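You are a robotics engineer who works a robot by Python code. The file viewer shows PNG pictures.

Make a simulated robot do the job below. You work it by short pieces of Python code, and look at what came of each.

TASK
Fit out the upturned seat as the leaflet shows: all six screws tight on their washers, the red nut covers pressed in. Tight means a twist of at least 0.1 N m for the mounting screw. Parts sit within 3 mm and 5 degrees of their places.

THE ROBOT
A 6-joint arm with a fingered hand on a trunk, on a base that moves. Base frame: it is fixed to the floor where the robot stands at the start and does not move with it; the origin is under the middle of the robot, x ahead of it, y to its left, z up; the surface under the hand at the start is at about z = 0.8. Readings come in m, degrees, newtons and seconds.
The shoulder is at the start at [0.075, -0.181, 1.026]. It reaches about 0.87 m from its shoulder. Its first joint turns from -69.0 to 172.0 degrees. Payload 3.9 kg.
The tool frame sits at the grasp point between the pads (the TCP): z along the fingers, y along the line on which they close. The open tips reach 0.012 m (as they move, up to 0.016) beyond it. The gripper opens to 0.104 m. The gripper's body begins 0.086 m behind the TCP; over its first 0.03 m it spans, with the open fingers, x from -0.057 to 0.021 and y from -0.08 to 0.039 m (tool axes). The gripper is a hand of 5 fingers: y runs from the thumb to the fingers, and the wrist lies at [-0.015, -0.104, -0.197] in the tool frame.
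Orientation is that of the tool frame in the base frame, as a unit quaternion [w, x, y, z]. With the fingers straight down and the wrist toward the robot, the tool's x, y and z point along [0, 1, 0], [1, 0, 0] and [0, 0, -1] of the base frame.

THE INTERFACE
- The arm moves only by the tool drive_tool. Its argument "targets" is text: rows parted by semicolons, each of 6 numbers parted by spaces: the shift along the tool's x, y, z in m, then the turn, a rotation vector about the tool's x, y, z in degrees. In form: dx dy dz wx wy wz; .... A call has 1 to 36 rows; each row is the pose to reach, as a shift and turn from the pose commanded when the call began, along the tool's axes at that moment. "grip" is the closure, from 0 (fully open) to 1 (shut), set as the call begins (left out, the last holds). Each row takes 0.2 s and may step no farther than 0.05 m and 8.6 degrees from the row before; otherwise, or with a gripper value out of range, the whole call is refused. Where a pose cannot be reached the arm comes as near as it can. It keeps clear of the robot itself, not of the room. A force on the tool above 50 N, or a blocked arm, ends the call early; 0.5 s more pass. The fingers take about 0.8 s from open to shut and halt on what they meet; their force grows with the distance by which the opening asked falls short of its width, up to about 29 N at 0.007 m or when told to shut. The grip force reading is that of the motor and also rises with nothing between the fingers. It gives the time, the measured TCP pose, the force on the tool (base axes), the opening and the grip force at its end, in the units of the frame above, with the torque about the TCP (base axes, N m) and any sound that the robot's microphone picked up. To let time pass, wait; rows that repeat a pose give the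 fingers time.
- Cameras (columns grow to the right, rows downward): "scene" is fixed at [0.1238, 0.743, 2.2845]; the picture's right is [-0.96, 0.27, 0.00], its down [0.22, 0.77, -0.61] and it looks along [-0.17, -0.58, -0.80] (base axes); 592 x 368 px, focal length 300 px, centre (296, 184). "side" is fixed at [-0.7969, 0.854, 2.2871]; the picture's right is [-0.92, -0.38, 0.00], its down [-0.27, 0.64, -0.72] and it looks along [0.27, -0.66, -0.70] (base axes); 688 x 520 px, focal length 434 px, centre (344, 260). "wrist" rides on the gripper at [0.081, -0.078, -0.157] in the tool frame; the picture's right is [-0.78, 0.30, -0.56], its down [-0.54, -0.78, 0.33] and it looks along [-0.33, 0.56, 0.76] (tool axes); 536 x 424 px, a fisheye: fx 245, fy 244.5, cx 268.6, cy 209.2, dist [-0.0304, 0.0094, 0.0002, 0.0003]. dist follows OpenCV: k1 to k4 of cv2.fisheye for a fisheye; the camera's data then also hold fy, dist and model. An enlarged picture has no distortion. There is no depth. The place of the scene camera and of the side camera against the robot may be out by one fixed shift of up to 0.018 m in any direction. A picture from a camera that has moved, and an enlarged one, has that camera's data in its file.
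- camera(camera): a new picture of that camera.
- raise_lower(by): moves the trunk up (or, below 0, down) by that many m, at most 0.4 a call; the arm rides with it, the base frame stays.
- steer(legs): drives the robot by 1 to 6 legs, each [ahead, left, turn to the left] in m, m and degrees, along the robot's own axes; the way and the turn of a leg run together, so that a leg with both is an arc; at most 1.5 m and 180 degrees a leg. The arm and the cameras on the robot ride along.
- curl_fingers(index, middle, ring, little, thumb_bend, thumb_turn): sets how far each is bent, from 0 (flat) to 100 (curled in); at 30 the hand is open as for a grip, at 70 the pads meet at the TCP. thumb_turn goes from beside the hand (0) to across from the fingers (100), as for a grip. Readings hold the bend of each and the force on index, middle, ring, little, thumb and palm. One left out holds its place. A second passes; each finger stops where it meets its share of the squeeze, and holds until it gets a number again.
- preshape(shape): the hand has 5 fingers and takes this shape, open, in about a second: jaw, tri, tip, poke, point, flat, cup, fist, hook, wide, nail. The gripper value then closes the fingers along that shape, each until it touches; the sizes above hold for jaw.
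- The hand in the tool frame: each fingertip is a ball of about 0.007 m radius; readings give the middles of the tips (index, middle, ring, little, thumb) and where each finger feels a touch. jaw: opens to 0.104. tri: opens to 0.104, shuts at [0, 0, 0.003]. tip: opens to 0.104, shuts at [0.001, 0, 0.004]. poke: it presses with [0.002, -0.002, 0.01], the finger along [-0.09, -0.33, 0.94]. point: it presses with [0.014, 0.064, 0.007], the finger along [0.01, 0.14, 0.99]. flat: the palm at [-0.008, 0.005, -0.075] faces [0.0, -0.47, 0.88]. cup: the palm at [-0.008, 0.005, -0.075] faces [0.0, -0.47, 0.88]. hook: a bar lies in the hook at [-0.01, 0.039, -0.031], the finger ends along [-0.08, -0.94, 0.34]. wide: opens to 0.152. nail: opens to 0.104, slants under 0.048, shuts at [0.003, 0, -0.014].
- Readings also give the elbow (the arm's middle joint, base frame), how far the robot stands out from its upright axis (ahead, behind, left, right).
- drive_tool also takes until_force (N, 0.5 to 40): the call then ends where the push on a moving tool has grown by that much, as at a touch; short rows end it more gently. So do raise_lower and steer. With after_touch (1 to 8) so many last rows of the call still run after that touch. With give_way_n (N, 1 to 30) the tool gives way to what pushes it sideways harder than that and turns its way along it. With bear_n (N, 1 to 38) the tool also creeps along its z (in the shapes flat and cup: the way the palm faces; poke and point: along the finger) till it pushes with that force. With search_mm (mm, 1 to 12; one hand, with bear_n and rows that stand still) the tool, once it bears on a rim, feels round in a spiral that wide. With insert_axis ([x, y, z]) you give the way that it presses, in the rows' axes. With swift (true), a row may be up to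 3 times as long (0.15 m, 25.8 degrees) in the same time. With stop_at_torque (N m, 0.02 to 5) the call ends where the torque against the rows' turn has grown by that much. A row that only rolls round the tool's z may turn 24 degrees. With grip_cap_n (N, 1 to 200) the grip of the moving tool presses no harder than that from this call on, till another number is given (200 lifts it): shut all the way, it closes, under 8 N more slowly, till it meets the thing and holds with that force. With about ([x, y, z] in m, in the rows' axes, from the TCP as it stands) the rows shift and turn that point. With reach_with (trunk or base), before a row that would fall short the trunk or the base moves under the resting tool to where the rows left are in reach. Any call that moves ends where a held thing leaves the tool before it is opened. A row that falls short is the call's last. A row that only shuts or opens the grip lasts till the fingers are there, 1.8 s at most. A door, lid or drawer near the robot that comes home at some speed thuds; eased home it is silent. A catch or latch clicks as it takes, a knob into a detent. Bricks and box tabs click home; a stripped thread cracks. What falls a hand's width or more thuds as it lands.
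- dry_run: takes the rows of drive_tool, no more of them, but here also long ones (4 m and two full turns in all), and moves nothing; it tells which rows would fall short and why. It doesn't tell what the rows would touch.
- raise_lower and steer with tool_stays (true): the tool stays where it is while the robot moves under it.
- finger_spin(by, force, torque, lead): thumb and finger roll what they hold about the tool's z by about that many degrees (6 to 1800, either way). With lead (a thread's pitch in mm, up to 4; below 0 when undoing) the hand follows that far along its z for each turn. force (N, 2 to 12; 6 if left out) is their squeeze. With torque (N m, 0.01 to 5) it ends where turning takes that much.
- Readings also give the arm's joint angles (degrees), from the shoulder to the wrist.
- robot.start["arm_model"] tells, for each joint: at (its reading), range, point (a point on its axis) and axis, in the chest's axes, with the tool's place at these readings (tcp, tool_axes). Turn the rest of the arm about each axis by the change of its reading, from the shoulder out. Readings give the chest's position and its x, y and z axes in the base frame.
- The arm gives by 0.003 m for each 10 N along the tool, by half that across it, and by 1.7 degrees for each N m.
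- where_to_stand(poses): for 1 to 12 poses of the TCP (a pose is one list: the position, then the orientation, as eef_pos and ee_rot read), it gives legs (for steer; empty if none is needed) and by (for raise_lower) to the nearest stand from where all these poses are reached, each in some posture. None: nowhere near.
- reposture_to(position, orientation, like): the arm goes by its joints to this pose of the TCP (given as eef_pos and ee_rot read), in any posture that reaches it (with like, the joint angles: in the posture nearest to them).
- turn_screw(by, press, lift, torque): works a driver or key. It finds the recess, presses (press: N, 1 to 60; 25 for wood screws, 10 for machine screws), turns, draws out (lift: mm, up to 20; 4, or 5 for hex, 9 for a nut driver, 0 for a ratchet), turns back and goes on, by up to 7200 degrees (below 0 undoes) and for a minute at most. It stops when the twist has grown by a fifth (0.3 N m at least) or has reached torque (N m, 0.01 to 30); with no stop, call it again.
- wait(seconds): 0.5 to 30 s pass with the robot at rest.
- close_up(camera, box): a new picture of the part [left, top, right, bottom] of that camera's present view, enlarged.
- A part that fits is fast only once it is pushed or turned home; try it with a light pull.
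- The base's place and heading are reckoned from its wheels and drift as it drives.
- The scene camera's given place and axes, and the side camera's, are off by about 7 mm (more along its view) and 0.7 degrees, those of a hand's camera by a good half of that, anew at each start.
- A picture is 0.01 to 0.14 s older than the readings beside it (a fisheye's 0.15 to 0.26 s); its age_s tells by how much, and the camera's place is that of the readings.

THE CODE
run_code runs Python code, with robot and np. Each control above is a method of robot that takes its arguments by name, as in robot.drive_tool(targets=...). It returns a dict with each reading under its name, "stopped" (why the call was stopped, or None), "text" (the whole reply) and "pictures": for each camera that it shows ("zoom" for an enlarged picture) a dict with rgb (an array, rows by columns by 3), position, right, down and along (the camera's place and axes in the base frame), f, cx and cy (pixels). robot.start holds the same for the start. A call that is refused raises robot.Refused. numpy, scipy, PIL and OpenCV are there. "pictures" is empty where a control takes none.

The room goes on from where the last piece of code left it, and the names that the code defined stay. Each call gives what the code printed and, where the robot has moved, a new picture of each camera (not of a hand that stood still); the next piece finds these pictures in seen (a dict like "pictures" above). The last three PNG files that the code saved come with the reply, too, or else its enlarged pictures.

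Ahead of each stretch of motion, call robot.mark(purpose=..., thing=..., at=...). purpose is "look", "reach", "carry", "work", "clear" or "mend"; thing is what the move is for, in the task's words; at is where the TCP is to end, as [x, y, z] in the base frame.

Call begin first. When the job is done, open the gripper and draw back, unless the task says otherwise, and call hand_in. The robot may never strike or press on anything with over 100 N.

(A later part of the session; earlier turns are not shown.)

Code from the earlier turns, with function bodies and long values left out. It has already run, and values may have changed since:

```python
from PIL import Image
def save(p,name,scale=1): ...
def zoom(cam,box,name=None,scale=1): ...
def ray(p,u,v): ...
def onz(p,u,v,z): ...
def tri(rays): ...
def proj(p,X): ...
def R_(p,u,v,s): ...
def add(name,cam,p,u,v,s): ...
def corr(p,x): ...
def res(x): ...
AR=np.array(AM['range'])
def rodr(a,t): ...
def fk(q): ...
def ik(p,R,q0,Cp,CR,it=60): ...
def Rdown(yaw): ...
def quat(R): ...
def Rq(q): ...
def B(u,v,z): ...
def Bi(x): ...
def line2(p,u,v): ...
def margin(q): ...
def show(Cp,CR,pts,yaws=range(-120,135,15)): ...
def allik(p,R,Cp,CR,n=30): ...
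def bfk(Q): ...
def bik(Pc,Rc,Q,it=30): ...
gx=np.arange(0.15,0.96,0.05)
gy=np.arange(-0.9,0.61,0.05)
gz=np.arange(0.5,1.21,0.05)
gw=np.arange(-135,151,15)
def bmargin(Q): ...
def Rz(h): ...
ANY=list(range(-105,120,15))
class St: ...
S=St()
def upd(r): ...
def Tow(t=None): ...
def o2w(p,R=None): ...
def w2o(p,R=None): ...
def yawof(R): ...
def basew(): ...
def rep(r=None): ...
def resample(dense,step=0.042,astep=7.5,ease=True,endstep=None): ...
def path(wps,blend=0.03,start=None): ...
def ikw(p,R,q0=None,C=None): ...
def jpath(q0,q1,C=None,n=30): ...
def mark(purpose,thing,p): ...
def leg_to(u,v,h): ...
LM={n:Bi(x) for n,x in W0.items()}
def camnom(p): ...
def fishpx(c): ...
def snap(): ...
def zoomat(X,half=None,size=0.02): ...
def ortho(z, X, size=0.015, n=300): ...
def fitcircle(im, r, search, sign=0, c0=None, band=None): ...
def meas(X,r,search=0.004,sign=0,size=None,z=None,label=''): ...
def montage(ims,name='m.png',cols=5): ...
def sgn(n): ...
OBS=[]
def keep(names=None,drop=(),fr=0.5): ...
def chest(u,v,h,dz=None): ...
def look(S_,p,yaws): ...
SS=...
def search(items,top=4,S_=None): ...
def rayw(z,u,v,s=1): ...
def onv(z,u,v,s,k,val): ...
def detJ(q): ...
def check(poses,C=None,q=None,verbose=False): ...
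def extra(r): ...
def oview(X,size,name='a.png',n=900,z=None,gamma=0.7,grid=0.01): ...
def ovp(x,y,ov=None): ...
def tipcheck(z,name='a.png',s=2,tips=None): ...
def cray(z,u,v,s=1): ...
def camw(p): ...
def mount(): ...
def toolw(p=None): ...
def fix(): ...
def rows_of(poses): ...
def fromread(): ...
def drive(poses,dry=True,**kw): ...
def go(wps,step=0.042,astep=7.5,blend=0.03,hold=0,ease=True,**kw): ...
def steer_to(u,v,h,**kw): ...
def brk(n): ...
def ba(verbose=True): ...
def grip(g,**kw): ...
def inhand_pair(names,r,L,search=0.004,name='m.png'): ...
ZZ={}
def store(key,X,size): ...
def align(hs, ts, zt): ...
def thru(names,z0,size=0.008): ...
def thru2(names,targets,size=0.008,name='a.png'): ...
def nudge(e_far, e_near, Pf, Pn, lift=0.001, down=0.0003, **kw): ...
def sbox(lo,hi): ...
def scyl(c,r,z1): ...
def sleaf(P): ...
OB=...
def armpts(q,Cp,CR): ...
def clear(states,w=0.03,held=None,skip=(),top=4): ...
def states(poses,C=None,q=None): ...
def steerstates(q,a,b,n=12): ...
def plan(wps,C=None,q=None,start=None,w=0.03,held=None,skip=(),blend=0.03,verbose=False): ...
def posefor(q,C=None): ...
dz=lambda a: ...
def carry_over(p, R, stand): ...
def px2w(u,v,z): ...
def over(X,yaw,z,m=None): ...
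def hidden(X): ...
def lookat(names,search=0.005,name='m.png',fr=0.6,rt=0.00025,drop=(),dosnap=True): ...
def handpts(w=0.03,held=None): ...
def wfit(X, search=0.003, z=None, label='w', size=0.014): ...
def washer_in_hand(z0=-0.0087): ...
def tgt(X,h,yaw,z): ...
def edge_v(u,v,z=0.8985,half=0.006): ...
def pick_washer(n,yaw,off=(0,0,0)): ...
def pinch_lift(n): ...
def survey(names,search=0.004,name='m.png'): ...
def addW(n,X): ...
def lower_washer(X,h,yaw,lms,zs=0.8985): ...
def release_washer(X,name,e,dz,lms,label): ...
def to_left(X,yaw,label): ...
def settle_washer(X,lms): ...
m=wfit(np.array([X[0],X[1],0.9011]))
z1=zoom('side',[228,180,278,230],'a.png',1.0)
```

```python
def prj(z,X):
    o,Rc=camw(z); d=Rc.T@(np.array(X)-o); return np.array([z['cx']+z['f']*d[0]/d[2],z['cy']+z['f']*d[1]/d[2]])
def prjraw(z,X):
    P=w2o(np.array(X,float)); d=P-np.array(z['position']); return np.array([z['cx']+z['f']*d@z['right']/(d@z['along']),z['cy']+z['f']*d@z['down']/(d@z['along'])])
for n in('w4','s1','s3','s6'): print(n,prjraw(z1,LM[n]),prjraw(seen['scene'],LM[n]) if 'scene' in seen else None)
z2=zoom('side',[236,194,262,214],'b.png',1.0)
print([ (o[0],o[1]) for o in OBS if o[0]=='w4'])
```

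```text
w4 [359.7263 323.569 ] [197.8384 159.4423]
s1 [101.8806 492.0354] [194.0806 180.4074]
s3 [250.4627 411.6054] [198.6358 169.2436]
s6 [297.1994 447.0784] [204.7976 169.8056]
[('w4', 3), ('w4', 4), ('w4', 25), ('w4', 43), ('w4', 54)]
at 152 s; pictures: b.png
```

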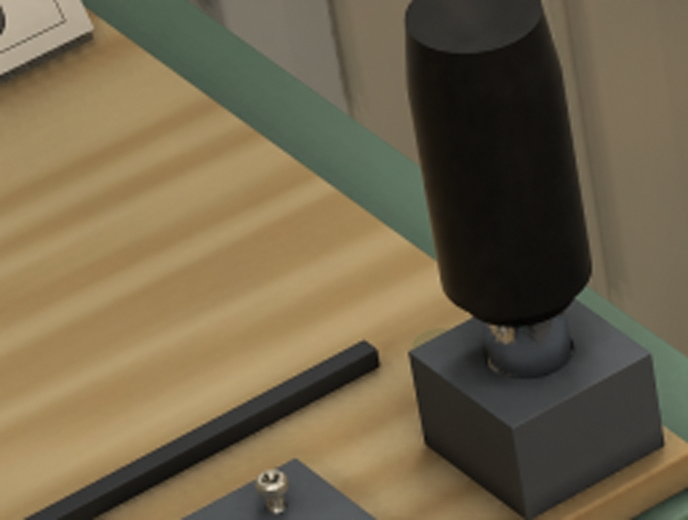

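```python
print(gw, gz[[0,-1]], gx[[0,-1]], gy[[0,-1]])
S2=np.array([(u,v,h,0) for u in np.arange(0.0,0.161,0.02) for v in np.arange(-1.2,-0.3,0.02) for h in range(20,120,5)])
for yw in(60,75,90,105):
    print(yw); search([(LM['w4'],(-0.008,0.04,0.1),[yw])],top=4,S_=S2)
    print(clear([(over(LM['w4'],yw,0.808),Rdown(yw),S.q,chest(0,-1,60))],0.012,skip=('table',)))
for yw in(75,90):
    p=over(LM['w4'],yw,0.808); po,Ro=w2o(p,Rdown(yw)); print(robot.where_to_stand(poses=[list(map(float,po))+list(map(float,quat(Ro)))])['text'])
```

```text
[-135 -120 -105  -90  -75  -60  -45  -30  -15    0   15   30   45   60   75   90  105  120  135  150] [0.5 1.2] [0.15 0.95] [-0.9  0.6]
60
[  0.14  -1.04 105.  ] 30.0 [60]
[ 0.16 -0.94 85.  ] 30.0 [60]
[ 0.12 -0.96 85.  ] 30.0 [60]
[ 0.04 -0.84 75.  ] 30.0 [60]
lift -0.000(hand12@0), liftbase 0.005(hand8@0), leaf 0.172(hand6@0), ring 0.248(hand7@0)
75
[ 0.04 -0.9  85.  ] 30.0 [75]
[ 0.  -0.5 40. ] 30.0 [75]
[ 0.04 -0.52 40.  ] 30.0 [75]
[ 0.16 -0.9  85.  ] 30.0 [75]
lift 0.009(hand9@0), liftbase 0.012(hand8@0), leaf 0.172(hand6@0), ring 0.248(hand6@0)
90
[ 0.16 -0.9  85.  ] 30.0 [90]
[ 0.14 -0.98 85.  ] 30.0 [90]
[ 0.04 -0.84 75.  ] 30.0 [90]
[ 0.1 -0.9 85. ] 30.0 [90]
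lift 0.011(hand9@0), liftbase 0.020(hand3@0), leaf 0.174(hand6@0), ring 0.240(hand6@0)
105
[ 0.1 -0.9 85. ] 30.0 [105]
[ 0.   -0.68 65.  ] 30.0 [105]
[ 0.16 -0.9  85.  ] 30.0 [105]
[ 0.04 -0.66 65.  ] 30.0 [105]
liftbase 0.011(hand3@0), lift 0.012(hand9@0), leaf 0.179(hand9@0), ring 0.235(hand6@0)
legs: [[-0.375, -0.225, 0.0], [0.0, 0.0, -15.0]]
by: 0.0
legs: [[-0.375, -0.3, 0.0], [0.0, 0.0, -15.0]]
by: 0.0
at 152 s; pictures: scene, wrist, side
```

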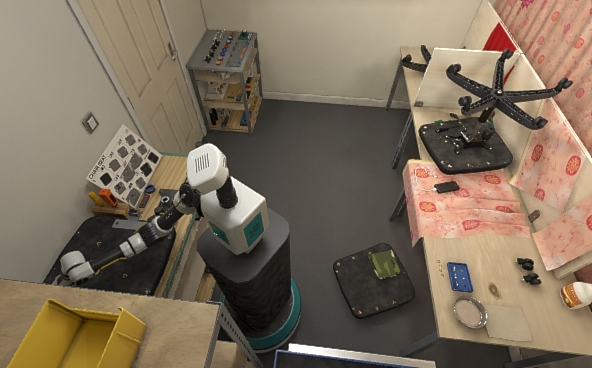

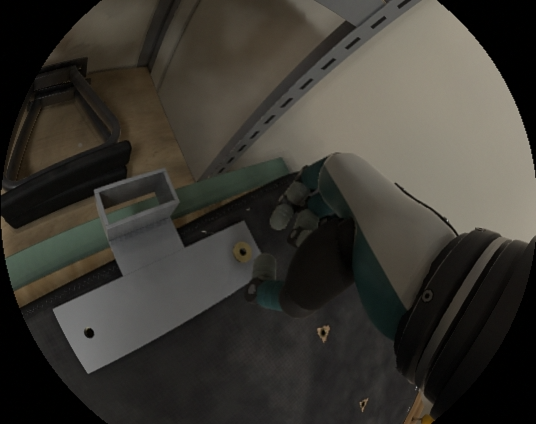

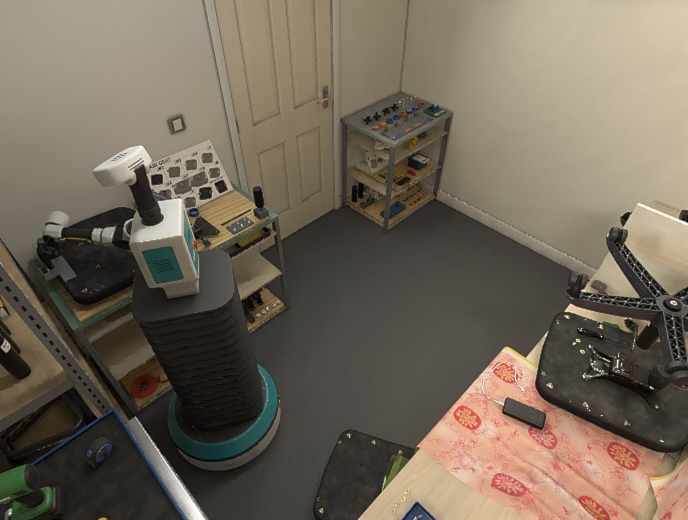

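```python
print(AR)
res=[]
for u in(0.04,0.10,0.15):
  for v in np.arange(-0.9,-0.25,0.1):
    for h in(30,45,60,75):
        C=chest(u,v,h)
        for yw in (85,):
            q=np.array([20,35,0,60,10,-60,0.]); mm=99; me=0; ds=[]
            for dp in([0.05,0,0.2],[0.04,0,0.1],[0,0,0.04],[0,0,0]):
                q,e=ik(over(LM['w4'],yw,0.808)+dp,Rdown(yw),q,*C); mm=min(mm,margin(q)); me=max(me,e); ds.append(detJ(q))
            if me<0.001 and mm>8: res.append((v,u,h,yw,mm,min(ds),max(ds),q.round(0)))
for r_ in sorted(res,key=lambda a:-a[0])[:40]: print(np.round(r_[:7],2),r_[7])
```

```text
[[ -66.  170.]
 [ -23.  147.]
 [   0.    0.]
 [   2.  144.]
 [-164.  164.]
 [-115.  115.]
 [-172.  172.]]
[ -0.3    0.04  30.    85.    25.06 -24.02 -20.98] [ 15.  41.   0.  62.  77. -75. -80.]
[ -0.3    0.1   30.    85.    44.43 -22.3  -10.59] [ -3.  48.   0.  82.  83. -66. -71.]
[ -0.4    0.04  30.    85.    21.41 -29.47 -26.22] [ 18.  31.   0.  69.  64. -75. -71.]
[ -0.4    0.1   30.    85.    29.89 -27.76 -19.19] [  3.  33.   0.  87.  65. -72. -62.]
[ -0.4    0.15  30.    85.    30.42 -23.59 -11.07] [ -7.  35.   0.  99.  65. -67. -56.]
[ -0.5    0.04  30.    85.    18.18 -33.9  -31.4 ] [ 24.  19.   0.  67.  50. -75. -66.]
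[ -0.5    0.04  45.    85.    41.98 -24.8  -15.68] [  3.  39.   0.  82.  68. -62. -53.]
[ -0.5    0.1   30.    85.    17.78 -33.33 -25.97] [ 12.  18.   0.  85.  49. -76. -58.]
[ -0.5    0.1   45.    85.    32.8  -20.88  -3.95] [ -9.  40.   0.  97.  64. -57. -44.]
[ -0.5    0.15  30.    85.    18.76 -30.22 -20.13] [  3.  17.   0.  97.  47. -77. -54.]
[ -0.6    0.04  30.    85.    20.03 -36.09 -32.31] [ 33.   7.   0.  57.  39. -72. -65.]
[ -0.6    0.04  45.    85.    27.39 -31.11 -26.49] [ 15.  25.   0.  76.  52. -67. -51.]
[ -0.6    0.1   30.    85.    14.6  -37.27 -32.59] [ 20.   4.   0.  77.  35. -76. -58.]
[ -0.6    0.1   45.    85.    29.3  -29.67 -20.5 ] [  5.  23.   0.  91.  47. -67. -44.]
[ -0.6    0.15  30.    85.    10.67 -35.85 -27.14] [ 12.   1.   0.  88.  31. -78. -56.]
[ -0.6    0.15  45.    85.    26.78 -27.16 -15.51] [ -2.  20.   0. 100.  43. -68. -40.]
[ -0.7    0.04  30.    85.    20.61 -33.6  -12.77] [ 48.  -2.   0.  30.  33. -59. -66.]
[ -0.7    0.04  45.    85.    25.28 -34.7  -31.91] [ 29.  13.   0.  61.  40. -66. -52.]
[ -0.7    0.04  60.    85.    39.76 -27.   -19.93] [ 10.  32.   0.  78.  53. -58. -38.]
[ -0.7    0.1   30.    85.    16.38 -38.46 -35.2 ] [ 30.  -6.   0.  60.  25. -69. -58.]
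[ -0.7    0.1   45.    85.    21.23 -35.39 -30.74] [ 18.   9.   0.  78.  34. -69. -46.]
[ -0.7    0.1   60.    85.    36.33 -26.17 -14.49] [  1.  28.   0.  91.  45. -59. -29.]
[ -0.7    0.15  30.    85.    11.83 -38.61 -35.48] [ 21. -10.   0.  74.  20. -73. -55.]
[ -0.7    0.15  45.    85.    17.72 -34.51 -26.28] [ 11.   5.   0.  88.  29. -71. -43.]
[ -0.7    0.15  60.    85.    26.04 -24.92 -10.99] [ -5.  24.   0. 100.  38. -60. -25.]
[ -0.8    0.04  45.    85.    21.51 -32.47  -6.04] [ 51.   4.   0.  24.  35. -51. -59.]
[ -0.8    0.04  60.    85.    32.06 -31.28 -28.15] [ 28.  20.   0.  59.  41. -59. -42.]
[ -0.8    0.04  75.    85.    52.44 -21.98 -11.11] [  5.  39.   0.  75.  54. -49. -26.]
[ -0.8    0.1   30.    85.     8.9  -33.88   0.  ] [ 54. -13.   0.  15.  26. -46. -61.]
[ -0.8    0.1   45.    85.    22.61 -38.09 -32.01] [ 32.  -0.   0.  57.  26. -62. -47.]
[ -0.8    0.1   60.    85.    28.97 -32.74 -28.69] [ 18.  16.   0.  75.  34. -61. -34.]
[ -0.8    0.1   75.    85.    38.35 -22.39  -5.33] [ -2.  35.   0.  88.  44. -50. -15.]
[ -0.8    0.15  45.    85.    17.78 -38.41 -36.36] [ 24.  -5.   0.  69.  20. -65. -43.]
[ -0.8    0.15  60.    85.    25.72 -32.95 -25.68] [ 12.  11.   0.  84.  28. -63. -29.]
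[ -0.8    0.15  75.    85.    28.89 -22.52  -2.7 ] [ -6.  30.   0.  96.  36. -52.  -9.]
[ -0.9    0.04  75.    85.    39.75 -25.61 -20.96] [ 29.  28.   0.  51.  45. -51. -36.]
[ -0.9    0.1   60.    85.    30.18 -35.84 -24.45] [ 37.   7.   0.  47.  28. -53. -38.]
[ -0.9    0.1   75.    85.    37.7  -29.15 -25.3 ] [ 19.  24.   0.  68.  36. -54. -23.]
[ -0.9    0.15  45.    85.    11.6  -37.76 -16.32] [ 44. -11.   0.  34.  17. -49. -43.]
[ -0.9    0.15  60.    85.    25.84 -36.63 -32.02] [ 29.   3.   0.  61.  21. -57. -32.]
at 152 s; pictures: none, as the robot has not moved
```

```python
res=[]
for u in(0.04,0.08,0.12,0.15):
  for v in np.arange(-0.35,0.1,0.05):
    for h in(0,10,20,30,40):
        C=chest(u,v,h)
        for yw in (85,):
            q=np.array([10,45,0,60,80,-70,-80.]); mm=99; me=0; ds=[]; st=[]
            for dp in([0.05,0,0.2],[0.04,0,0.1],[0,0,0.04],[0,0,0]):
                p=over(LM['w4'],yw,0.808)+dp
                q,e=ik(p,Rdown(yw),q,*C); mm=min(mm,margin(q)); me=max(me,e); ds.append(detJ(q)); st.append((p,Rdown(yw),q,C))
            if me<0.001 and mm>12: res.append((v,u,h,yw,mm,min(ds),max(ds),q.round(0),clear(st,0.012,skip=('table','liftbase'),top=2),(C[0]+C[1]@fk(q)[2][2]).round(2)))
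for r_ in sorted(res,key=lambda a:-a[0])[:40]: print(np.round(r_[:7],2),*r_[7:])
```

```text
[ -0.1    0.12  20.    85.    16.94 -17.78 -10.91] [  24.   47.    0.   38.   80.  -85. -108.] lift 0.011(hand9@2), leaf 0.173(hand6@3) [ 0.38 -0.46  1.14]
[ -0.1    0.15  20.    85.    27.63 -18.51 -13.14] [   8.   52.    0.   55.   91.  -81. -101.] lift 0.011(hand9@2), leaf 0.173(hand6@3) [ 0.36 -0.5   1.13]
[ -0.15   0.08  20.    85.    12.99 -18.72  -5.02] [  36.   41.    0.   28.   69.  -85. -109.] lift 0.011(hand9@2), leaf 0.173(hand6@3) [ 0.38 -0.46  1.15]
[ -0.15   0.08  30.    85.    33.1  -16.05 -10.48] [   8.   54.    0.   47.   95.  -77. -100.] lift 0.011(hand9@2), leaf 0.173(hand6@3) [ 0.36 -0.51  1.14]
[ -0.15   0.12  20.    85.    21.88 -21.53 -17.96] [ 13.  47.   0.  57.  84. -81. -95.] lift 0.011(hand9@2), leaf 0.173(hand6@3) [ 0.34 -0.52  1.12]
[ -0.15   0.15  20.    85.    33.21 -21.96 -12.97] [  2.  51.   0.  68.  90. -76. -91.] lift 0.011(hand9@2), leaf 0.173(hand6@3) [ 0.34 -0.55  1.12]
[ -0.2    0.04  30.    85.    22.45 -17.97 -12.28] [ 22.  47.   0.  40.  82. -79. -99.] lift 0.011(hand9@2), leaf 0.173(hand6@3) [ 0.36 -0.51  1.13]
[ -0.2    0.08  20.    85.    15.35 -24.1  -21.05] [ 23.  39.   0.  51.  73. -83. -94.] lift 0.011(hand9@2), leaf 0.173(hand6@3) [ 0.34 -0.52  1.11]
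[ -0.2    0.08  30.    85.    38.26 -19.29 -10.67] [  2.  53.   0.  62.  94. -71. -90.] lift 0.011(hand9@2), leaf 0.173(hand6@3) [ 0.34 -0.57  1.13]
[ -0.2    0.12  20.    85.    24.   -24.84 -19.24] [  9.  44.   0.  68.  81. -79. -86.] lift 0.011(hand9@2), leaf 0.173(hand6@3) [ 0.33 -0.56  1.1 ]
[ -0.2    0.15  20.    85.    34.61 -23.68 -13.88] [ -0.  47.   0.  77.  85. -74. -83.] lift 0.011(hand9@2), leaf 0.173(hand6@3) [ 0.33 -0.59  1.11]
[ -0.25   0.04  20.    85.    13.18 -23.53 -13.56] [ 37.  32.   0.  37.  63. -82. -97.] lift 0.011(hand9@2), leaf 0.173(hand6@3) [ 0.35 -0.52  1.12]
[ -0.25   0.04  30.    85.    24.93 -21.4  -18.55] [ 16.  45.   0.  54.  81. -76. -88.] lift 0.011(hand9@2), leaf 0.173(hand6@3) [ 0.33 -0.56  1.12]
[ -0.25   0.08  20.    85.    16.13 -27.13 -24.58] [ 20.  36.   0.  61.  70. -82. -85.] lift 0.011(hand9@2), leaf 0.173(hand6@3) [ 0.33 -0.56  1.09]
[ -0.25   0.08  30.    85.    39.6  -21.62 -12.29] [  1.  50.   0.  70.  89. -69. -81.] lift 0.011(hand9@2), leaf 0.173(hand6@3) [ 0.33 -0.61  1.12]
[ -0.25   0.12  20.    85.    23.46 -27.21 -20.77] [  8.  39.   0.  75.  75. -78. -79.] lift 0.011(hand9@2), leaf 0.173(hand6@3) [ 0.32 -0.6   1.08]
[ -0.25   0.15  20.    85.    32.25 -25.32 -15.84] [  0.  42.   0.  84.  78. -74. -76.] lift 0.011(hand9@2), leaf 0.173(hand6@3) [ 0.32 -0.62  1.09]
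[ -0.3    0.04  20.    85.    13.68 -27.92 -22.68] [ 32.  28.   0.  48.  61. -81. -88.] lift 0.011(hand9@2), leaf 0.173(hand6@3) [ 0.33 -0.55  1.1 ]
[ -0.3    0.04  30.    85.    25.05 -24.02 -20.98] [ 15.  41.   0.  62.  77. -75. -80.] lift 0.011(hand9@2), leaf 0.173(hand6@3) [ 0.33 -0.6   1.1 ]
[ -0.3    0.04  40.    85.    21.79 -17.73  -0.87] [ -6.  56.   0.  70.  98. -60. -79.] lift 0.011(hand9@2), leaf 0.173(hand6@3) [ 0.35 -0.64  1.15]
[ -0.3    0.08  20.    85.    15.58 -29.59 -26.52] [ 19.  31.   0.  67.  65. -81. -80.] lift 0.011(hand9@2), leaf 0.173(hand6@3) [ 0.32 -0.59  1.07]
[ -0.3    0.08  30.    85.    36.78 -23.83 -15.14] [  2.  45.   0.  76.  82. -69. -74.] lift 0.011(hand9@2), leaf 0.173(hand6@3) [ 0.33 -0.64  1.1 ]
[ -0.3    0.12  20.    85.    20.91 -29.3  -22.55] [  9.  34.   0.  80.  69. -79. -74.] lift 0.011(hand9@2), leaf 0.173(hand6@3) [ 0.32 -0.62  1.06]
[ -0.3    0.12  30.    85.    44.31 -20.28  -4.57] [ -9.  50.   0.  87.  85. -62. -69.] lift 0.011(hand9@2), leaf 0.173(hand6@3) [ 0.34 -0.68  1.11]
[ -0.3    0.15  20.    85.    27.33 -27.22 -18.27] [  2.  36.   0.  88.  70. -76. -70.] lift 0.011(hand9@2), leaf 0.173(hand6@3) [ 0.32 -0.64  1.06]
[ -0.35   0.04  10.    85.    13.93 -28.03  -7.52] [ 49.  12.   0.  26.  46. -77. -95.] lift 0.011(hand9@2), leaf 0.173(hand6@3) [ 0.35 -0.55  1.14]
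[ -0.35   0.04  20.    85.    13.85 -30.86 -27.14] [ 31.  23.   0.  54.  56. -81. -83.] lift 0.011(hand9@2), leaf 0.173(hand6@3) [ 0.32 -0.58  1.09]
[ -0.35   0.04  30.    85.    23.58 -26.94 -23.56] [ 16.  37.   0.  67.  71. -75. -75.] lift 0.011(hand9@2), leaf 0.173(hand6@3) [ 0.32 -0.63  1.08]
[ -0.35   0.04  40.    85.    50.17 -19.85  -7.39] [ -3.  52.   0.  75.  89. -60. -70.] lift 0.011(hand9@2), leaf 0.173(hand6@3) [ 0.34 -0.67  1.12]
[ -0.35   0.08  20.    85.    14.25 -32.06 -28.32] [ 20.  25.   0.  71.  59. -81. -75.] lift 0.011(hand9@2), leaf 0.173(hand6@3) [ 0.32 -0.61  1.06]
[ -0.35   0.08  30.    85.    31.87 -26.32 -18.55] [  5.  39.   0.  80.  73. -71. -68.] lift 0.011(hand9@2), leaf 0.173(hand6@3) [ 0.33 -0.66  1.08]
[ -0.35   0.12  20.    85.    17.23 -31.36 -24.38] [ 10.  27.   0.  83.  61. -80. -70.] lift 0.011(hand9@2), leaf 0.173(hand6@3) [ 0.32 -0.63  1.05]
[ -0.35   0.12  30.    85.    39.79 -23.08 -10.88] [ -5.  42.   0.  91.  75. -66. -63.] lift 0.011(hand9@2), leaf 0.173(hand6@3) [ 0.33 -0.7   1.08]
[ -0.35   0.15  20.    85.    21.15 -29.31 -20.59] [  4.  28.   0.  91.  62. -79. -67.] lift 0.011(hand9@2), leaf 0.173(hand6@3) [ 0.32 -0.65  1.04]
[ -0.35   0.15  30.    85.    32.94 -20.03  -2.86] [-12.  45.   0.  97.  75. -61. -60.] lift 0.011(hand9@2), leaf 0.173(hand6@3) [ 0.35 -0.72  1.09]
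at 152 s; pictures: none, as the robot has not moved
```

```python
st4=(0.11,-0.22,23)
pc,Rc_=carry_over((0.70,-0.44,1.01),85,st4); print(pc,yawof(Rc_))
wps=[(S.pw+[-0.02,-0.01,0.04],40),(pc,Rc_)]; print(plan(wps,w=0.012,blend=0.04)); q1=S.planq.copy()
print(clear(steerstates(q1,basew(),st4),0.012))
hov=over(LM['w4'],85,0.86)+[0.015,0,0]
print(plan([(hov+[0.04,0.02,0.06],85),(hov,85)],C=chest(*st4),q=q1,start=(np.array([0.70,-0.44,1.01]),Rdown(85)),w=0.012))
print(leg_to(*st4))
```

```text
[0.7293 0.3489 1.01  ] 121.44672341257267
n 14 margin 22 err 0.0001 elbow_z 1.10 maxdq 9 det -29..-22 q [ 24.  50.   0.  85.  82. -93. -59.]
    seat 0.055(tip@0), tubeL 0.067(tip@0), shelf1 0.092(hand12@0), wall 0.127(hand6@0)
driver 0.061(hand6@6), tubeR 0.089(tip@5), lift 0.099(arm2@9), knob 0.120(tip@6)
n 6 margin 23 err 0.0002 elbow_z 1.13 maxdq 5 det -23..-22 q [  6.  51.   0.  77.  86. -77. -77.]
    lift 0.026(hand9@5), liftbase 0.047(tip@5), table 0.052(tip@5), leaf 0.172(hand6@2)
[-0.27567623035957434, -0.2930603973772675, -36.44672341257267]
at 152 s; pictures: none, as the robot has not moved
```

```python
mark('reach','fourth washer',over(LM['w4'],85,0.808))
go(wps,blend=0.04); steer_to(*st4)
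wps=[(hov+[0.04,0.02,0.06],85),(hov+[0.01,0,0],85)]; print(plan(wps,w=0.012)); go(wps,hold=2)
lookat(['w4','s1','s2','s3','s4','s5','s6','m2f','m2n'],search=0.012)
```

```text
t 155.3 stopped: None | tcp [0.7277 0.3497 1.0105] yaw 121.4 z [-0.005 -0.003 -1.   ] F [0.9, -0.4, 1.6] T [-0.01, 0.02, -0.03] w 0.0223 gf 0.1 ff [0.0, 0.0, 0.0, 0.0, 0.1, 0.0] q [ 24.  50.   0.  87.  82. -93. -57.] 
t 159.0 stopped: None | tcp [ 0.6969 -0.4414  1.01  ] yaw 84.0 z [-0.005  0.003 -1.   ] F [0.1, 0.6, 0.1] T [0.04, 0.03, 0.01] w 0.0223 gf 0.0 ff [0.1, 0.0, 0.1, 0.0, 0.0, 0.1] q [ 24.  50.   0.  87.  82. -93. -57.] 
base [ 0.1118 -0.2161 22.0467]
n 6 margin 23 err 0.0002 elbow_z 1.12 maxdq 5 det -23..-22 q [  9.  49.   0.  74.  85. -80. -79.]
    lift 0.034(hand12@5), table 0.052(tip@5), liftbase 0.057(tip@5), leaf 0.169(hand6@3)
t 160.7 stopped: None | tcp [ 0.6478 -0.502   0.8618] yaw 85.0 z [ 0.003 -0.004 -1.   ] F [-0.3, 0.1, -0.4] T [0.0, -0.01, -0.03] w 0.0223 gf 0.0 ff [0.0, 0.1, 0.0, 0.1, 0.0, 0.0] q [  8.  50.   0.  76.  85. -79. -78.] 
   > mean force: [-0.31, -0.43, -0.24]
w4 [-3.9  0.7] r9.35 f0.74 | s1 [11.8  1.5] r4.35 f0.44 | s2 [  6.5 -10.6] r4.29 f0.29 | s3 [  6.6 -12. ] r4.22 f0.28 | s4 [0.7 1.3] r4.29 f0.53 | s5 [3.9 4. ] r4.32 f0.39 | s6 [ 8.9 -4.8] r4.51 f0.43 | m2f [-4.   0.9] r3.63 f0.89 | m2n [2.8 5.7] r3.45 f0.36 | 
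used ['w4', 'm2f'] | cmd [ 0.6473 -0.502   0.86  ]
dc [-0.03  6.73  1.58  5.63  5.56  0.36] sd [0.5  0.47 1.18 1.63 1.37 1.94] rms mm 0.08 tips [1.2 0.2 1.3] T [ 1.5  0.6 -0.   0.   0.   7. ]
 view 65 dv [ 0.08 -0.01 -0.05 -0.17 -0.02 -0.3 ] rms 0.00 2
tool [ 0.6514 -0.5042  0.862 ] yaw 84.94 z [ 0.0016 -0.0025 -1.    ] vs reading mm [-0.2 -1.5  0.2]
at 161 s; pictures: scene, wrist, side, m.png
```

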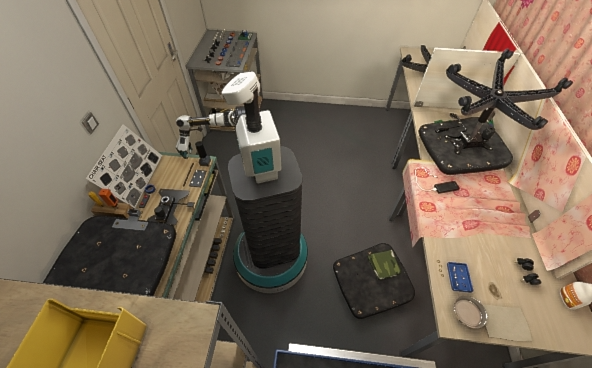

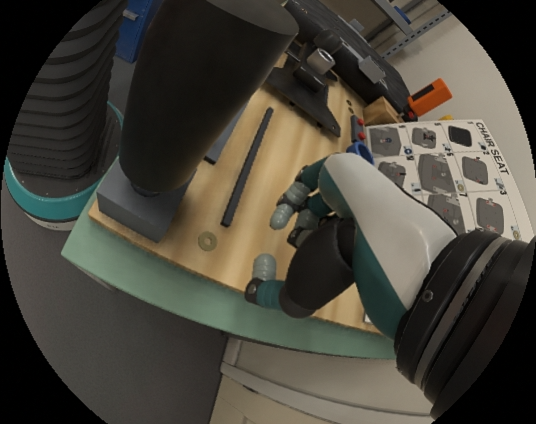

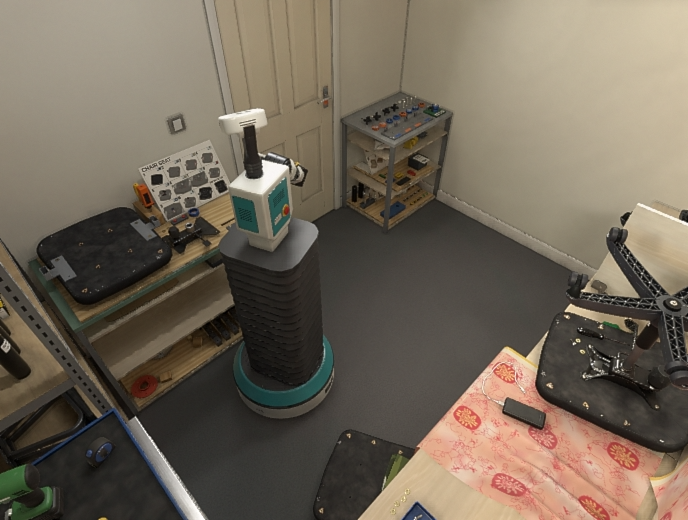

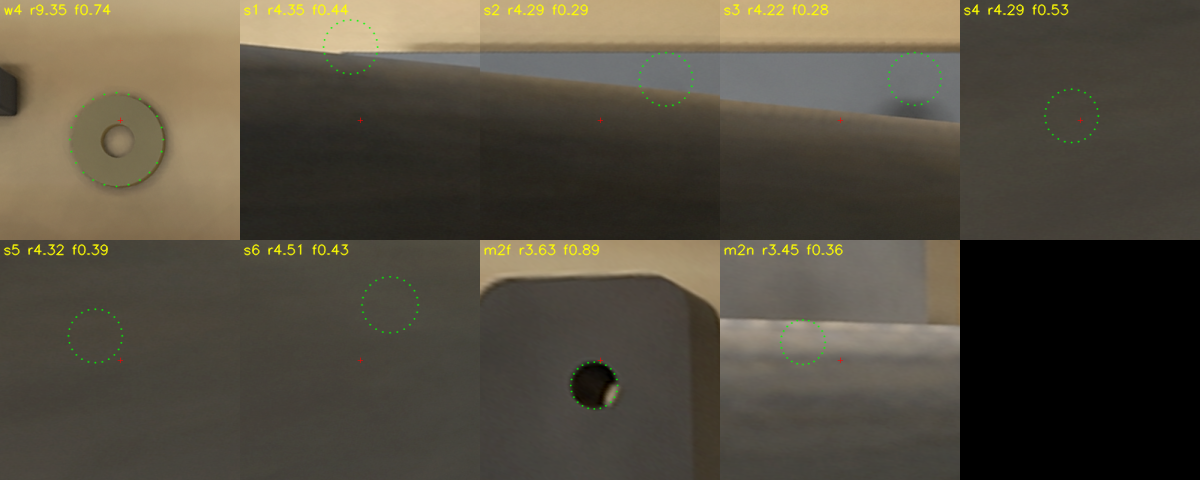

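```python
m=wfit(LM['w4']); print(m['Y'],m['sc'],m['fr'])
oview(np.array([0.60,-0.495,0.8145]),0.06,'a.png',800)
oview(np.array([0.56,-0.495,0.855]),0.06,'b.png',800)
print(S.r['fingertips'] if 'fingertips' in S.r else S.r.keys())
```

```text
[ 0.6199 -0.5025  0.816 ] 1.0045887086610703 0.4444444444444444
[[0.0026, 0.0175, -0.0145], [-0.0081, -0.0039, -0.0473], [-0.025, -0.0066, -0.0556], [-0.037, -0.0078, -0.0621], [0.003, -0.0192, -0.0139]]
at 161 s; pictures: a.png, b.png
```

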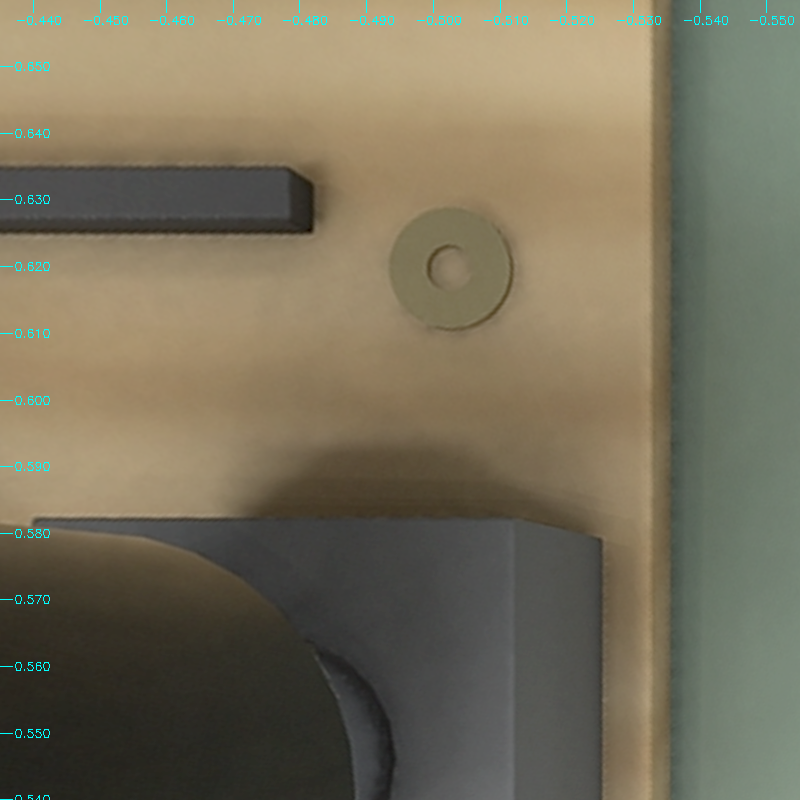

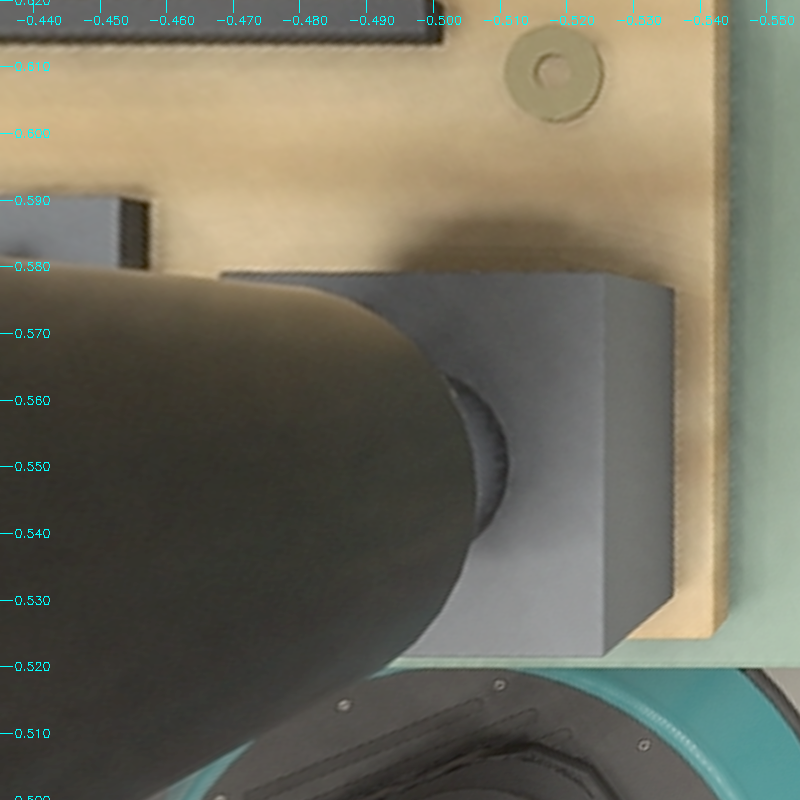

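```python
OB['lift']=scyl((0.550,-0.497),0.026,0.995) if False else OB['lift']
LM['w4'][:2]=m['Y'][:2]
yw=108; mid=over(LM['w4'],yw,0.828)+[0.003,0,0]
print(plan([(mid,yw),(over(LM['w4'],yw,0.808),yw)],w=0.012,skip=('table',)))
go([(mid,yw)],hold=2)
lookat(['w4','m2f'])
m=wfit(LM['w4']); print(m['Y'],m['sc'],m['fr']); print((over(m['Y'],yw,0.828)-S.pw)*1000)
```

```text
n 5 margin 20 err 0.0000 elbow_z 1.10 maxdq 8 det -24..-23 q [  18.   40.    0.   58.   74.  -94. -107.]
    liftbase 0.009(hand3@4), lift 0.013(hand9@4), leaf 0.169(hand6@0), ring 0.234(hand6@4)
t 162.6 stopped: None | tcp [ 0.6246 -0.4977  0.827 ] yaw 108.2 z [-0.003  0.003 -1.   ] F [-0.8, 1.2, 0.3] T [0.02, 0.02, -0.01] w 0.0223 gf 0.0 ff [0.0, 0.0, 0.0, 0.0, 0.0, 0.0] q [  15.   42.    0.   65.   77.  -95. -102.] 
   > mean force: [-0.13, 0.03, -0.13]
w4 [-1.7 -0. ] r9.03 f0.85 | 
used ['w4'] | cmd [ 0.6249 -0.5008  0.828 ]
dc [-0.03  6.73  1.52  5.65  5.56  0.35] sd [0.5  0.47 1.18 1.63 1.37 1.94] rms mm 0.08 tips [1.2 0.2 1.3] T [2.4 0.6 0.  0.  0.  6.8]
 view 66 dv [ 0.62 -0.15  0.07 -0.12 -0.73 -0.48] rms 0.00 1
tool [ 0.6241 -0.501   0.8262] yaw 108.03 z [-0.0021  0.003  -1.    ] vs reading mm [-1.3 -3.2 -0.8]
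[ 0.6198 -0.5028  0.8161] 1.0002132390161778 0.4444444444444444
[-2.3277 -0.0842  1.8464]
at 163 s; pictures: scene, wrist, side, m.png
```

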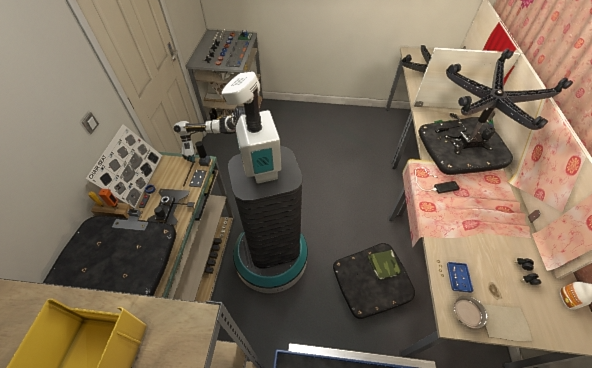

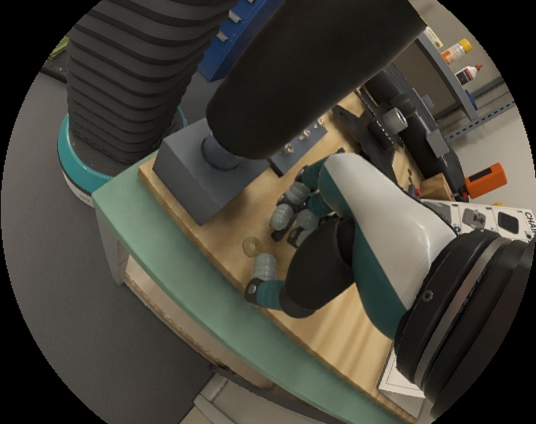

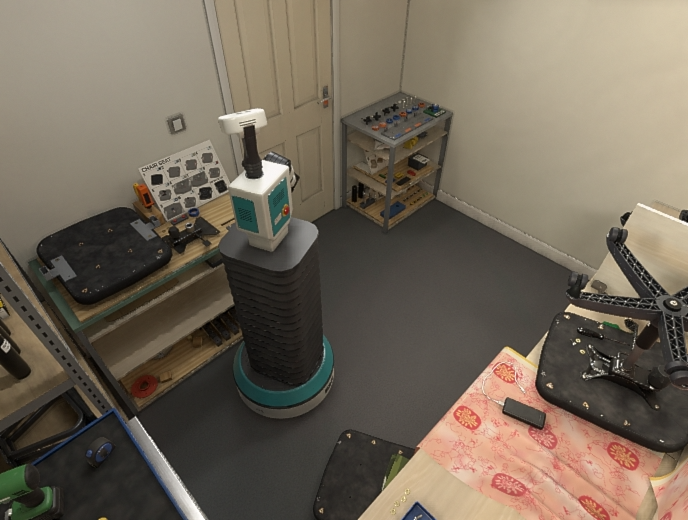

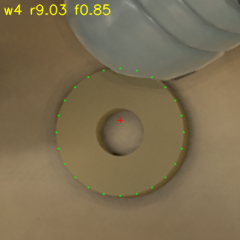

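```python
print(pick_washer('w4',yw))
```

```text
t 163.6 stopped: None | tcp [ 0.6226 -0.5003  0.8092] yaw 108.1 z [ 0.001 -0.004 -1.   ] F [-0.5, 0.0, -0.1] T [-0.01, 0.0, 0.02] w 0.0223 gf 0.1 ff [0.1, 0.0, 0.0, 0.0, 0.0, 0.0] q [  17.   41.    0.   61.   74.  -94. -105.] 
t 164.9 stopped: None | tcp [ 0.6235 -0.5002  0.8085] yaw 108.1 z [ 0.001 -0.004 -1.   ] F [-0.4, 0.8, 3.4] T [0.08, -0.01, 0.02] w 0.0219 gf 0.1 ff [2.6, 0.1, 0.1, 0.1, 0.5, 0.0] q [  17.   40.    0.   61.   74.  -94. -105.] 
   > mean force: [-0.25, -0.25, 2.14]
   > touch: [[0.0058, 0.0132, -0.0062], -, -, -, [0.0026, -0.0191, -0.0069]]
t 165.7 stopped: None | tcp [ 0.6232 -0.5007  0.8076] yaw 108.1 z [ 0.001 -0.004 -1.   ] F [1.3, 2.0, 4.3] T [0.05, 0.02, -0.05] w 0.0133 gf 5.0 ff [3.3, 0.0, 0.0, 0.1, 0.4, 0.0] q [  17.   40.    0.   61.   74.  -94. -105.] 
   > touch: [[0.0062, 0.0149, -0.0069], -, -, -, [0.0027, -0.0128, -0.0064]]
t 167.0 stopped: None | tcp [ 0.6221 -0.5004  0.8337] yaw 108.1 z [ 0.    -0.006 -1.   ] F [0.8, -0.5, -0.2] T [-0.03, 0.01, 0.0] w 0.012 gf 2.8 ff [3.4, 0.0, 0.1, 0.1, 3.4, 0.1] q [  14.   44.    0.   68.   78.  -95. -100.] 
   > touch: [[0.004, 0.0085, -0.0076], -, -, -, [0.0043, -0.0099, -0.0067]]
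True
at 167 s; pictures: scene, wrist, side, a.png
```

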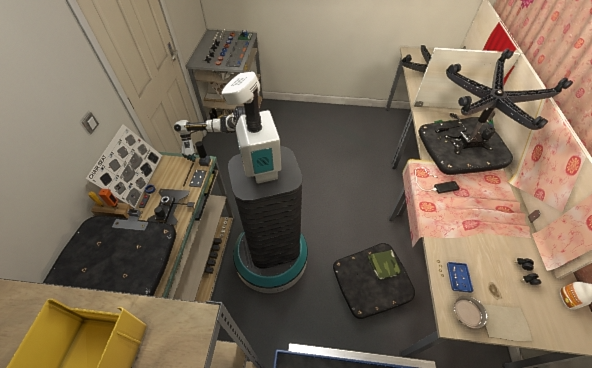

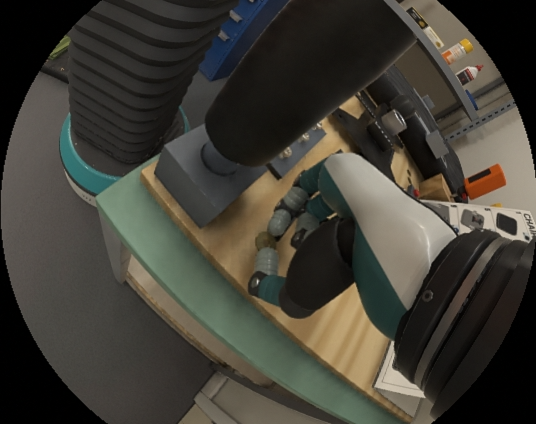

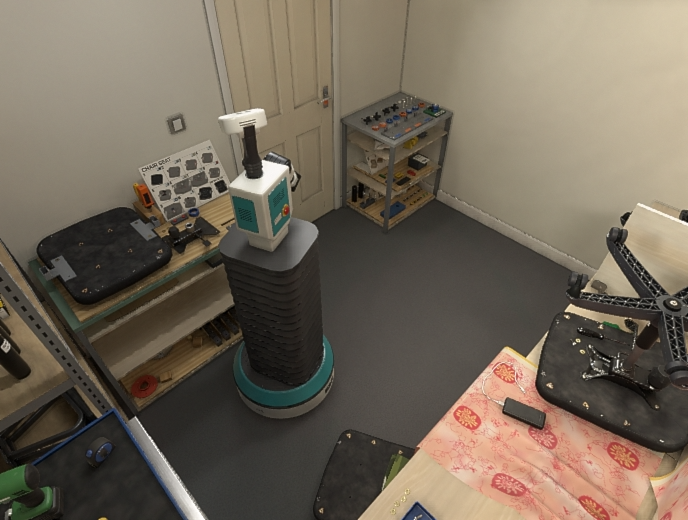

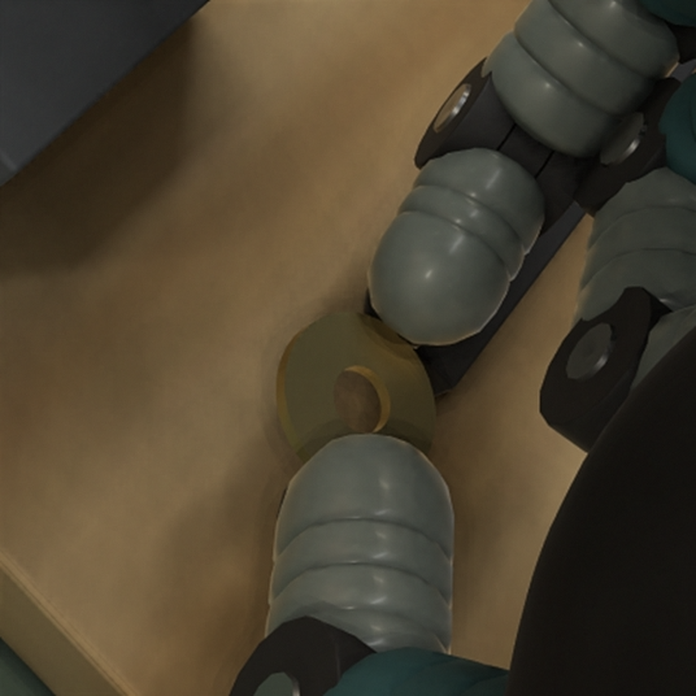

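```python
X=(LM['hLn']+LM['BL_near'])/2; X[2]=0.8985; print(X)
for stX,yaw in(((0.125,0.17,60),70),((0.125,0.17,45),75),((0.125,0.17,45),90),((0.11,0.15,45),80),((0.11,0.15,50),80)):
    pc,Rc_=carry_over((0.73,0.34,0.98),yaw,stX)
    wps=[(S.pw+[0.04,0.0,0.05],100),(S.pw+[0.075,0.02,0.13],85),(pc,Rc_)]; print(stX,yaw,pc,yawof(Rc_)); print(plan(wps,w=0.009,blend=0.05)); q1=S.planq; print('   ',clear(steerstates(q1,basew(),stX),0.009))
    hov=over(X,yaw,0.932); print(plan([(hov+[-0.0,-0.01,0.025],yaw),(hov,yaw),(hov-[0,0,0.04],yaw)],C=chest(*stX),q=q1,start=(np.array((0.73,0.34,0.98)),Rdown(yaw)),w=0.009,skip=('seat',)))
```

```text
[0.7109 0.4233 0.8985]
(0.125, 0.17, 60) 70 [ 0.6981 -0.4549  0.98  ] 32.02769838471197
n 13 margin 20 err 0.0000 elbow_z 1.11 maxdq 11 det -25..-11 q [ -2.  58.   0. 106.  56. -60.   4.]
    lift 0.024(hand9@0), liftbase 0.034(hand3@0), table 0.042(tip@0), leaf 0.170(hand6@4)
    driver 0.041(hand6@6), tubeR 0.058(tip@6), lift 0.075(hand8@0), seat 0.093(tip@7)
n 6 margin 39 err 0.0002 elbow_z 1.05 maxdq 9 det -29..-11 q [ 15.  27.   0.  87.  34. -67. -12.]
    tubeL 0.027(hand3@5), table 0.085(tip@5), shelf1 0.092(hand7@2), knob 0.155(arm2@1)
(0.125, 0.17, 45) 75 [ 0.74   -0.2963  0.98  ] 52.02769838471198
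n 10 margin 20 err 0.0001 elbow_z 1.07 maxdq 11 det -30..-23 q [ 27.  23.   0.  92.  40. -85. -25.]
    lift 0.025(hand9@0), liftbase 0.034(hand3@0), table 0.042(tip@0), leaf 0.139(hand6@9)
    driver 0.057(hand6@4), tubeR 0.058(tip@5), lift 0.082(arm3@0), knob 0.091(tip@4)
n 6 margin 30 err 0.0002 elbow_z 1.07 maxdq 6 det -37..-30 q [ 33.   7.   0.  70.  26. -71. -34.]
    tubeL 0.027(hand6@5), table 0.085(tip@5), shelf1 0.091(hand7@2), knob 0.197(arm2@0)
(0.125, 0.17, 45) 90 [ 0.74   -0.2963  0.98  ] 67.02769838471198
n 10 margin 20 err 0.0001 elbow_z 1.09 maxdq 11 det -32..-23 q [ 31.  24.   0.  85.  49. -90. -41.]
    lift 0.025(hand9@0), liftbase 0.034(hand3@0), table 0.042(tip@0), leaf 0.138(hand6@9)
    driver 0.057(hand6@4), tubeR 0.058(tip@5), lift 0.081(arm2@0), seat 0.093(tip@6)
n 6 margin 25 err 0.0002 elbow_z 1.09 maxdq 6 det -36..-32 q [ 38.   9.   0.  62.  36. -76. -50.]
    tubeL 0.018(hand6@5), table 0.085(tip@5), shelf1 0.090(hand9@3), knob 0.198(arm2@0)
(0.11, 0.15, 45) 80 [ 0.7616 -0.2837  0.98  ] 57.027698384711975
n 10 margin 20 err 0.0001 elbow_z 1.09 maxdq 11 det -33..-23 q [ 33.  21.   0.  83.  41. -86. -33.]
    lift 0.025(hand9@0), liftbase 0.035(hand3@0), table 0.043(tip@0), leaf 0.119(hand6@9)
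    driver 0.043(hand6@4), tubeR 0.058(tip@5), lift 0.085(arm2@0), seat 0.093(tip@6)
n 6 margin 30 err 0.0002 elbow_z 1.09 maxdq 6 det -37..-33 q [ 40.   7.   0.  58.  29. -70. -42.]
    tubeL 0.024(hand6@5), table 0.085(tip@5), shelf1 0.091(hand7@2), knob 0.211(arm2@0)
(0.11, 0.15, 50) 80 [ 0.7533 -0.3397  0.98  ] 52.027698384711975
n 10 margin 20 err 0.0001 elbow_z 1.09 maxdq 11 det -29..-23 q [ 27.  29.   0.  88.  47. -83. -28.]
    lift 0.025(hand9@0), liftbase 0.034(hand3@0), table 0.042(tip@0), leaf 0.127(hand6@9)
    driver 0.038(hand6@5), tubeR 0.058(tip@5), lift 0.075(arm3@0), seat 0.093(tip@7)
n 6 margin 32 err 0.0002 elbow_z 1.08 maxdq 6 det -35..-29 q [ 35.  13.   0.  65.  33. -71. -37.]
    tubeL 0.024(hand6@5), table 0.085(tip@5), shelf1 0.091(hand7@2), knob 0.189(arm2@0)
at 167 s; pictures: none, as the robot has not moved
```

```python
stX,yaw=(0.125,0.17,45),72
pc,Rc_=carry_over((0.72,0.34,0.985),yaw,stX)
wps=[(S.pw+[0.04,0.0,0.05],100),(S.pw+[0.08,0.03,0.13],85),(pc,Rc_)]; print(plan(wps,w=0.009,blend=0.05)); print('   ',clear(steerstates(S.planq,basew(),stX),0.009))
mark('carry','fourth washer',over(X,yaw,0.891))
go(wps,blend=0.05); steer_to(*stX)
hov=over(X,yaw,0.93); wps=[(hov+[0,-0.015,0.025],yaw),(hov,yaw)]; print(plan(wps,w=0.009)); go(wps,hold=2)
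lookat(['hLn','CL','ML_near','WLf','ML_far','MR_near'],search=0.009); h=washer_in_hand()
```

```text
n 11 margin 20 err 0.0001 elbow_z 1.07 maxdq 11 det -29..-24 q [ 25.  22.   0.  96.  37. -86. -21.]
    lift 0.024(hand9@0), liftbase 0.033(hand3@0), table 0.041(tip@0), leaf 0.150(hand6@10)
    tubeR 0.063(tip@5), driver 0.067(hand6@5), lift 0.085(arm3@0), knob 0.090(tip@4)
t 169.9 stopped: None | tcp [ 0.7317 -0.2914  0.985 ] yaw 49.0 z [ 0.     0.002 -1.   ] F [0.2, 0.6, 0.8] T [0.01, 0.01, 0.0] w 0.0121 gf 3.1 ff [3.2, 0.0, 0.1, 0.1, 3.2, 0.1] q [ 25.  21.   0.  96.  37. -87. -20.] 
   > touch: [[0.0041, 0.0079, -0.0089], -, -, -, [0.0044, -0.01, -0.0083]]
t 172.8 stopped: None | tcp [0.726  0.3376 0.9843] yaw 71.5 z [ 0.002  0.002 -1.   ] F [0.9, -0.1, -0.6] T [-0.01, 0.0, 0.01] w 0.0121 gf 3.2 ff [3.1, 0.0, 0.0, 0.0, 3.2, 0.1] q [ 25.  21.   0.  96.  37. -87. -21.] 
   > touch: [[0.0042, 0.008, -0.0082], -, -, -, [0.0045, -0.0095, -0.0076]]
base [ 0.1262  0.1739 44.2277]
n 5 margin 29 err 0.0002 elbow_z 1.06 maxdq 5 det -37..-29 q [ 31.   7.   0.  79.  24. -78. -28.]
    tubeL 0.042(hand3@4), seat 0.043(tip@4), shelf1 0.090(hand7@4), table 0.123(tip@4)
t 174.4 stopped: None | tcp [0.7148 0.423  0.931 ] yaw 71.9 z [-0.004  0.002 -1.   ] F [-0.1, 0.2, -1.1] T [0.01, 0.01, 0.02] w 0.0121 gf 3.1 ff [3.2, 0.0, 0.0, 0.1, 3.3, 0.0] q [ 31.   7.   0.  80.  24. -78. -27.] 
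   > mean force: [0.03, 0.05, 0.44]
   > touch: [[0.0042, 0.0079, -0.0086], -, -, -, [0.0035, -0.0093, -0.0087]]
hLn [ 7.  -1.1] r3.77 f0.97 | CL [6.1 0.4] r3.61 f1.00 | ML_near [ 6.1 -1. ] r3.59 f0.96 | ML_far [ 7.2 -2.4] r3.60 f0.97 | 
used ['hLn', 'CL', 'ML_near', 'ML_far'] | cmd [0.7135 0.4235 0.93  ]
dc [0.01 6.73 1.62 5.49 5.46 0.37] sd [0.5  0.47 1.18 1.6  1.34 1.91] rms mm 0.08 tips [1.3 0.2 1.3] T [-1.5 -1.8 -0.  -0.   0.  11.7]
 view 68 dv [-0.07 -0.05 -0.51 -0.31  1.55  0.17] rms 0.03 4
tool [0.7077 0.4243 0.9306] yaw 72.16 z [-0.0047  0.0008 -1.    ] vs reading mm [-1.1  0.1 -0.3]
washer in hand [ 0.0042 -0.0015 -0.0087] scale 0.985 f 0.46
at 174 s; pictures: scene, wrist, side, m.png, w.png
```

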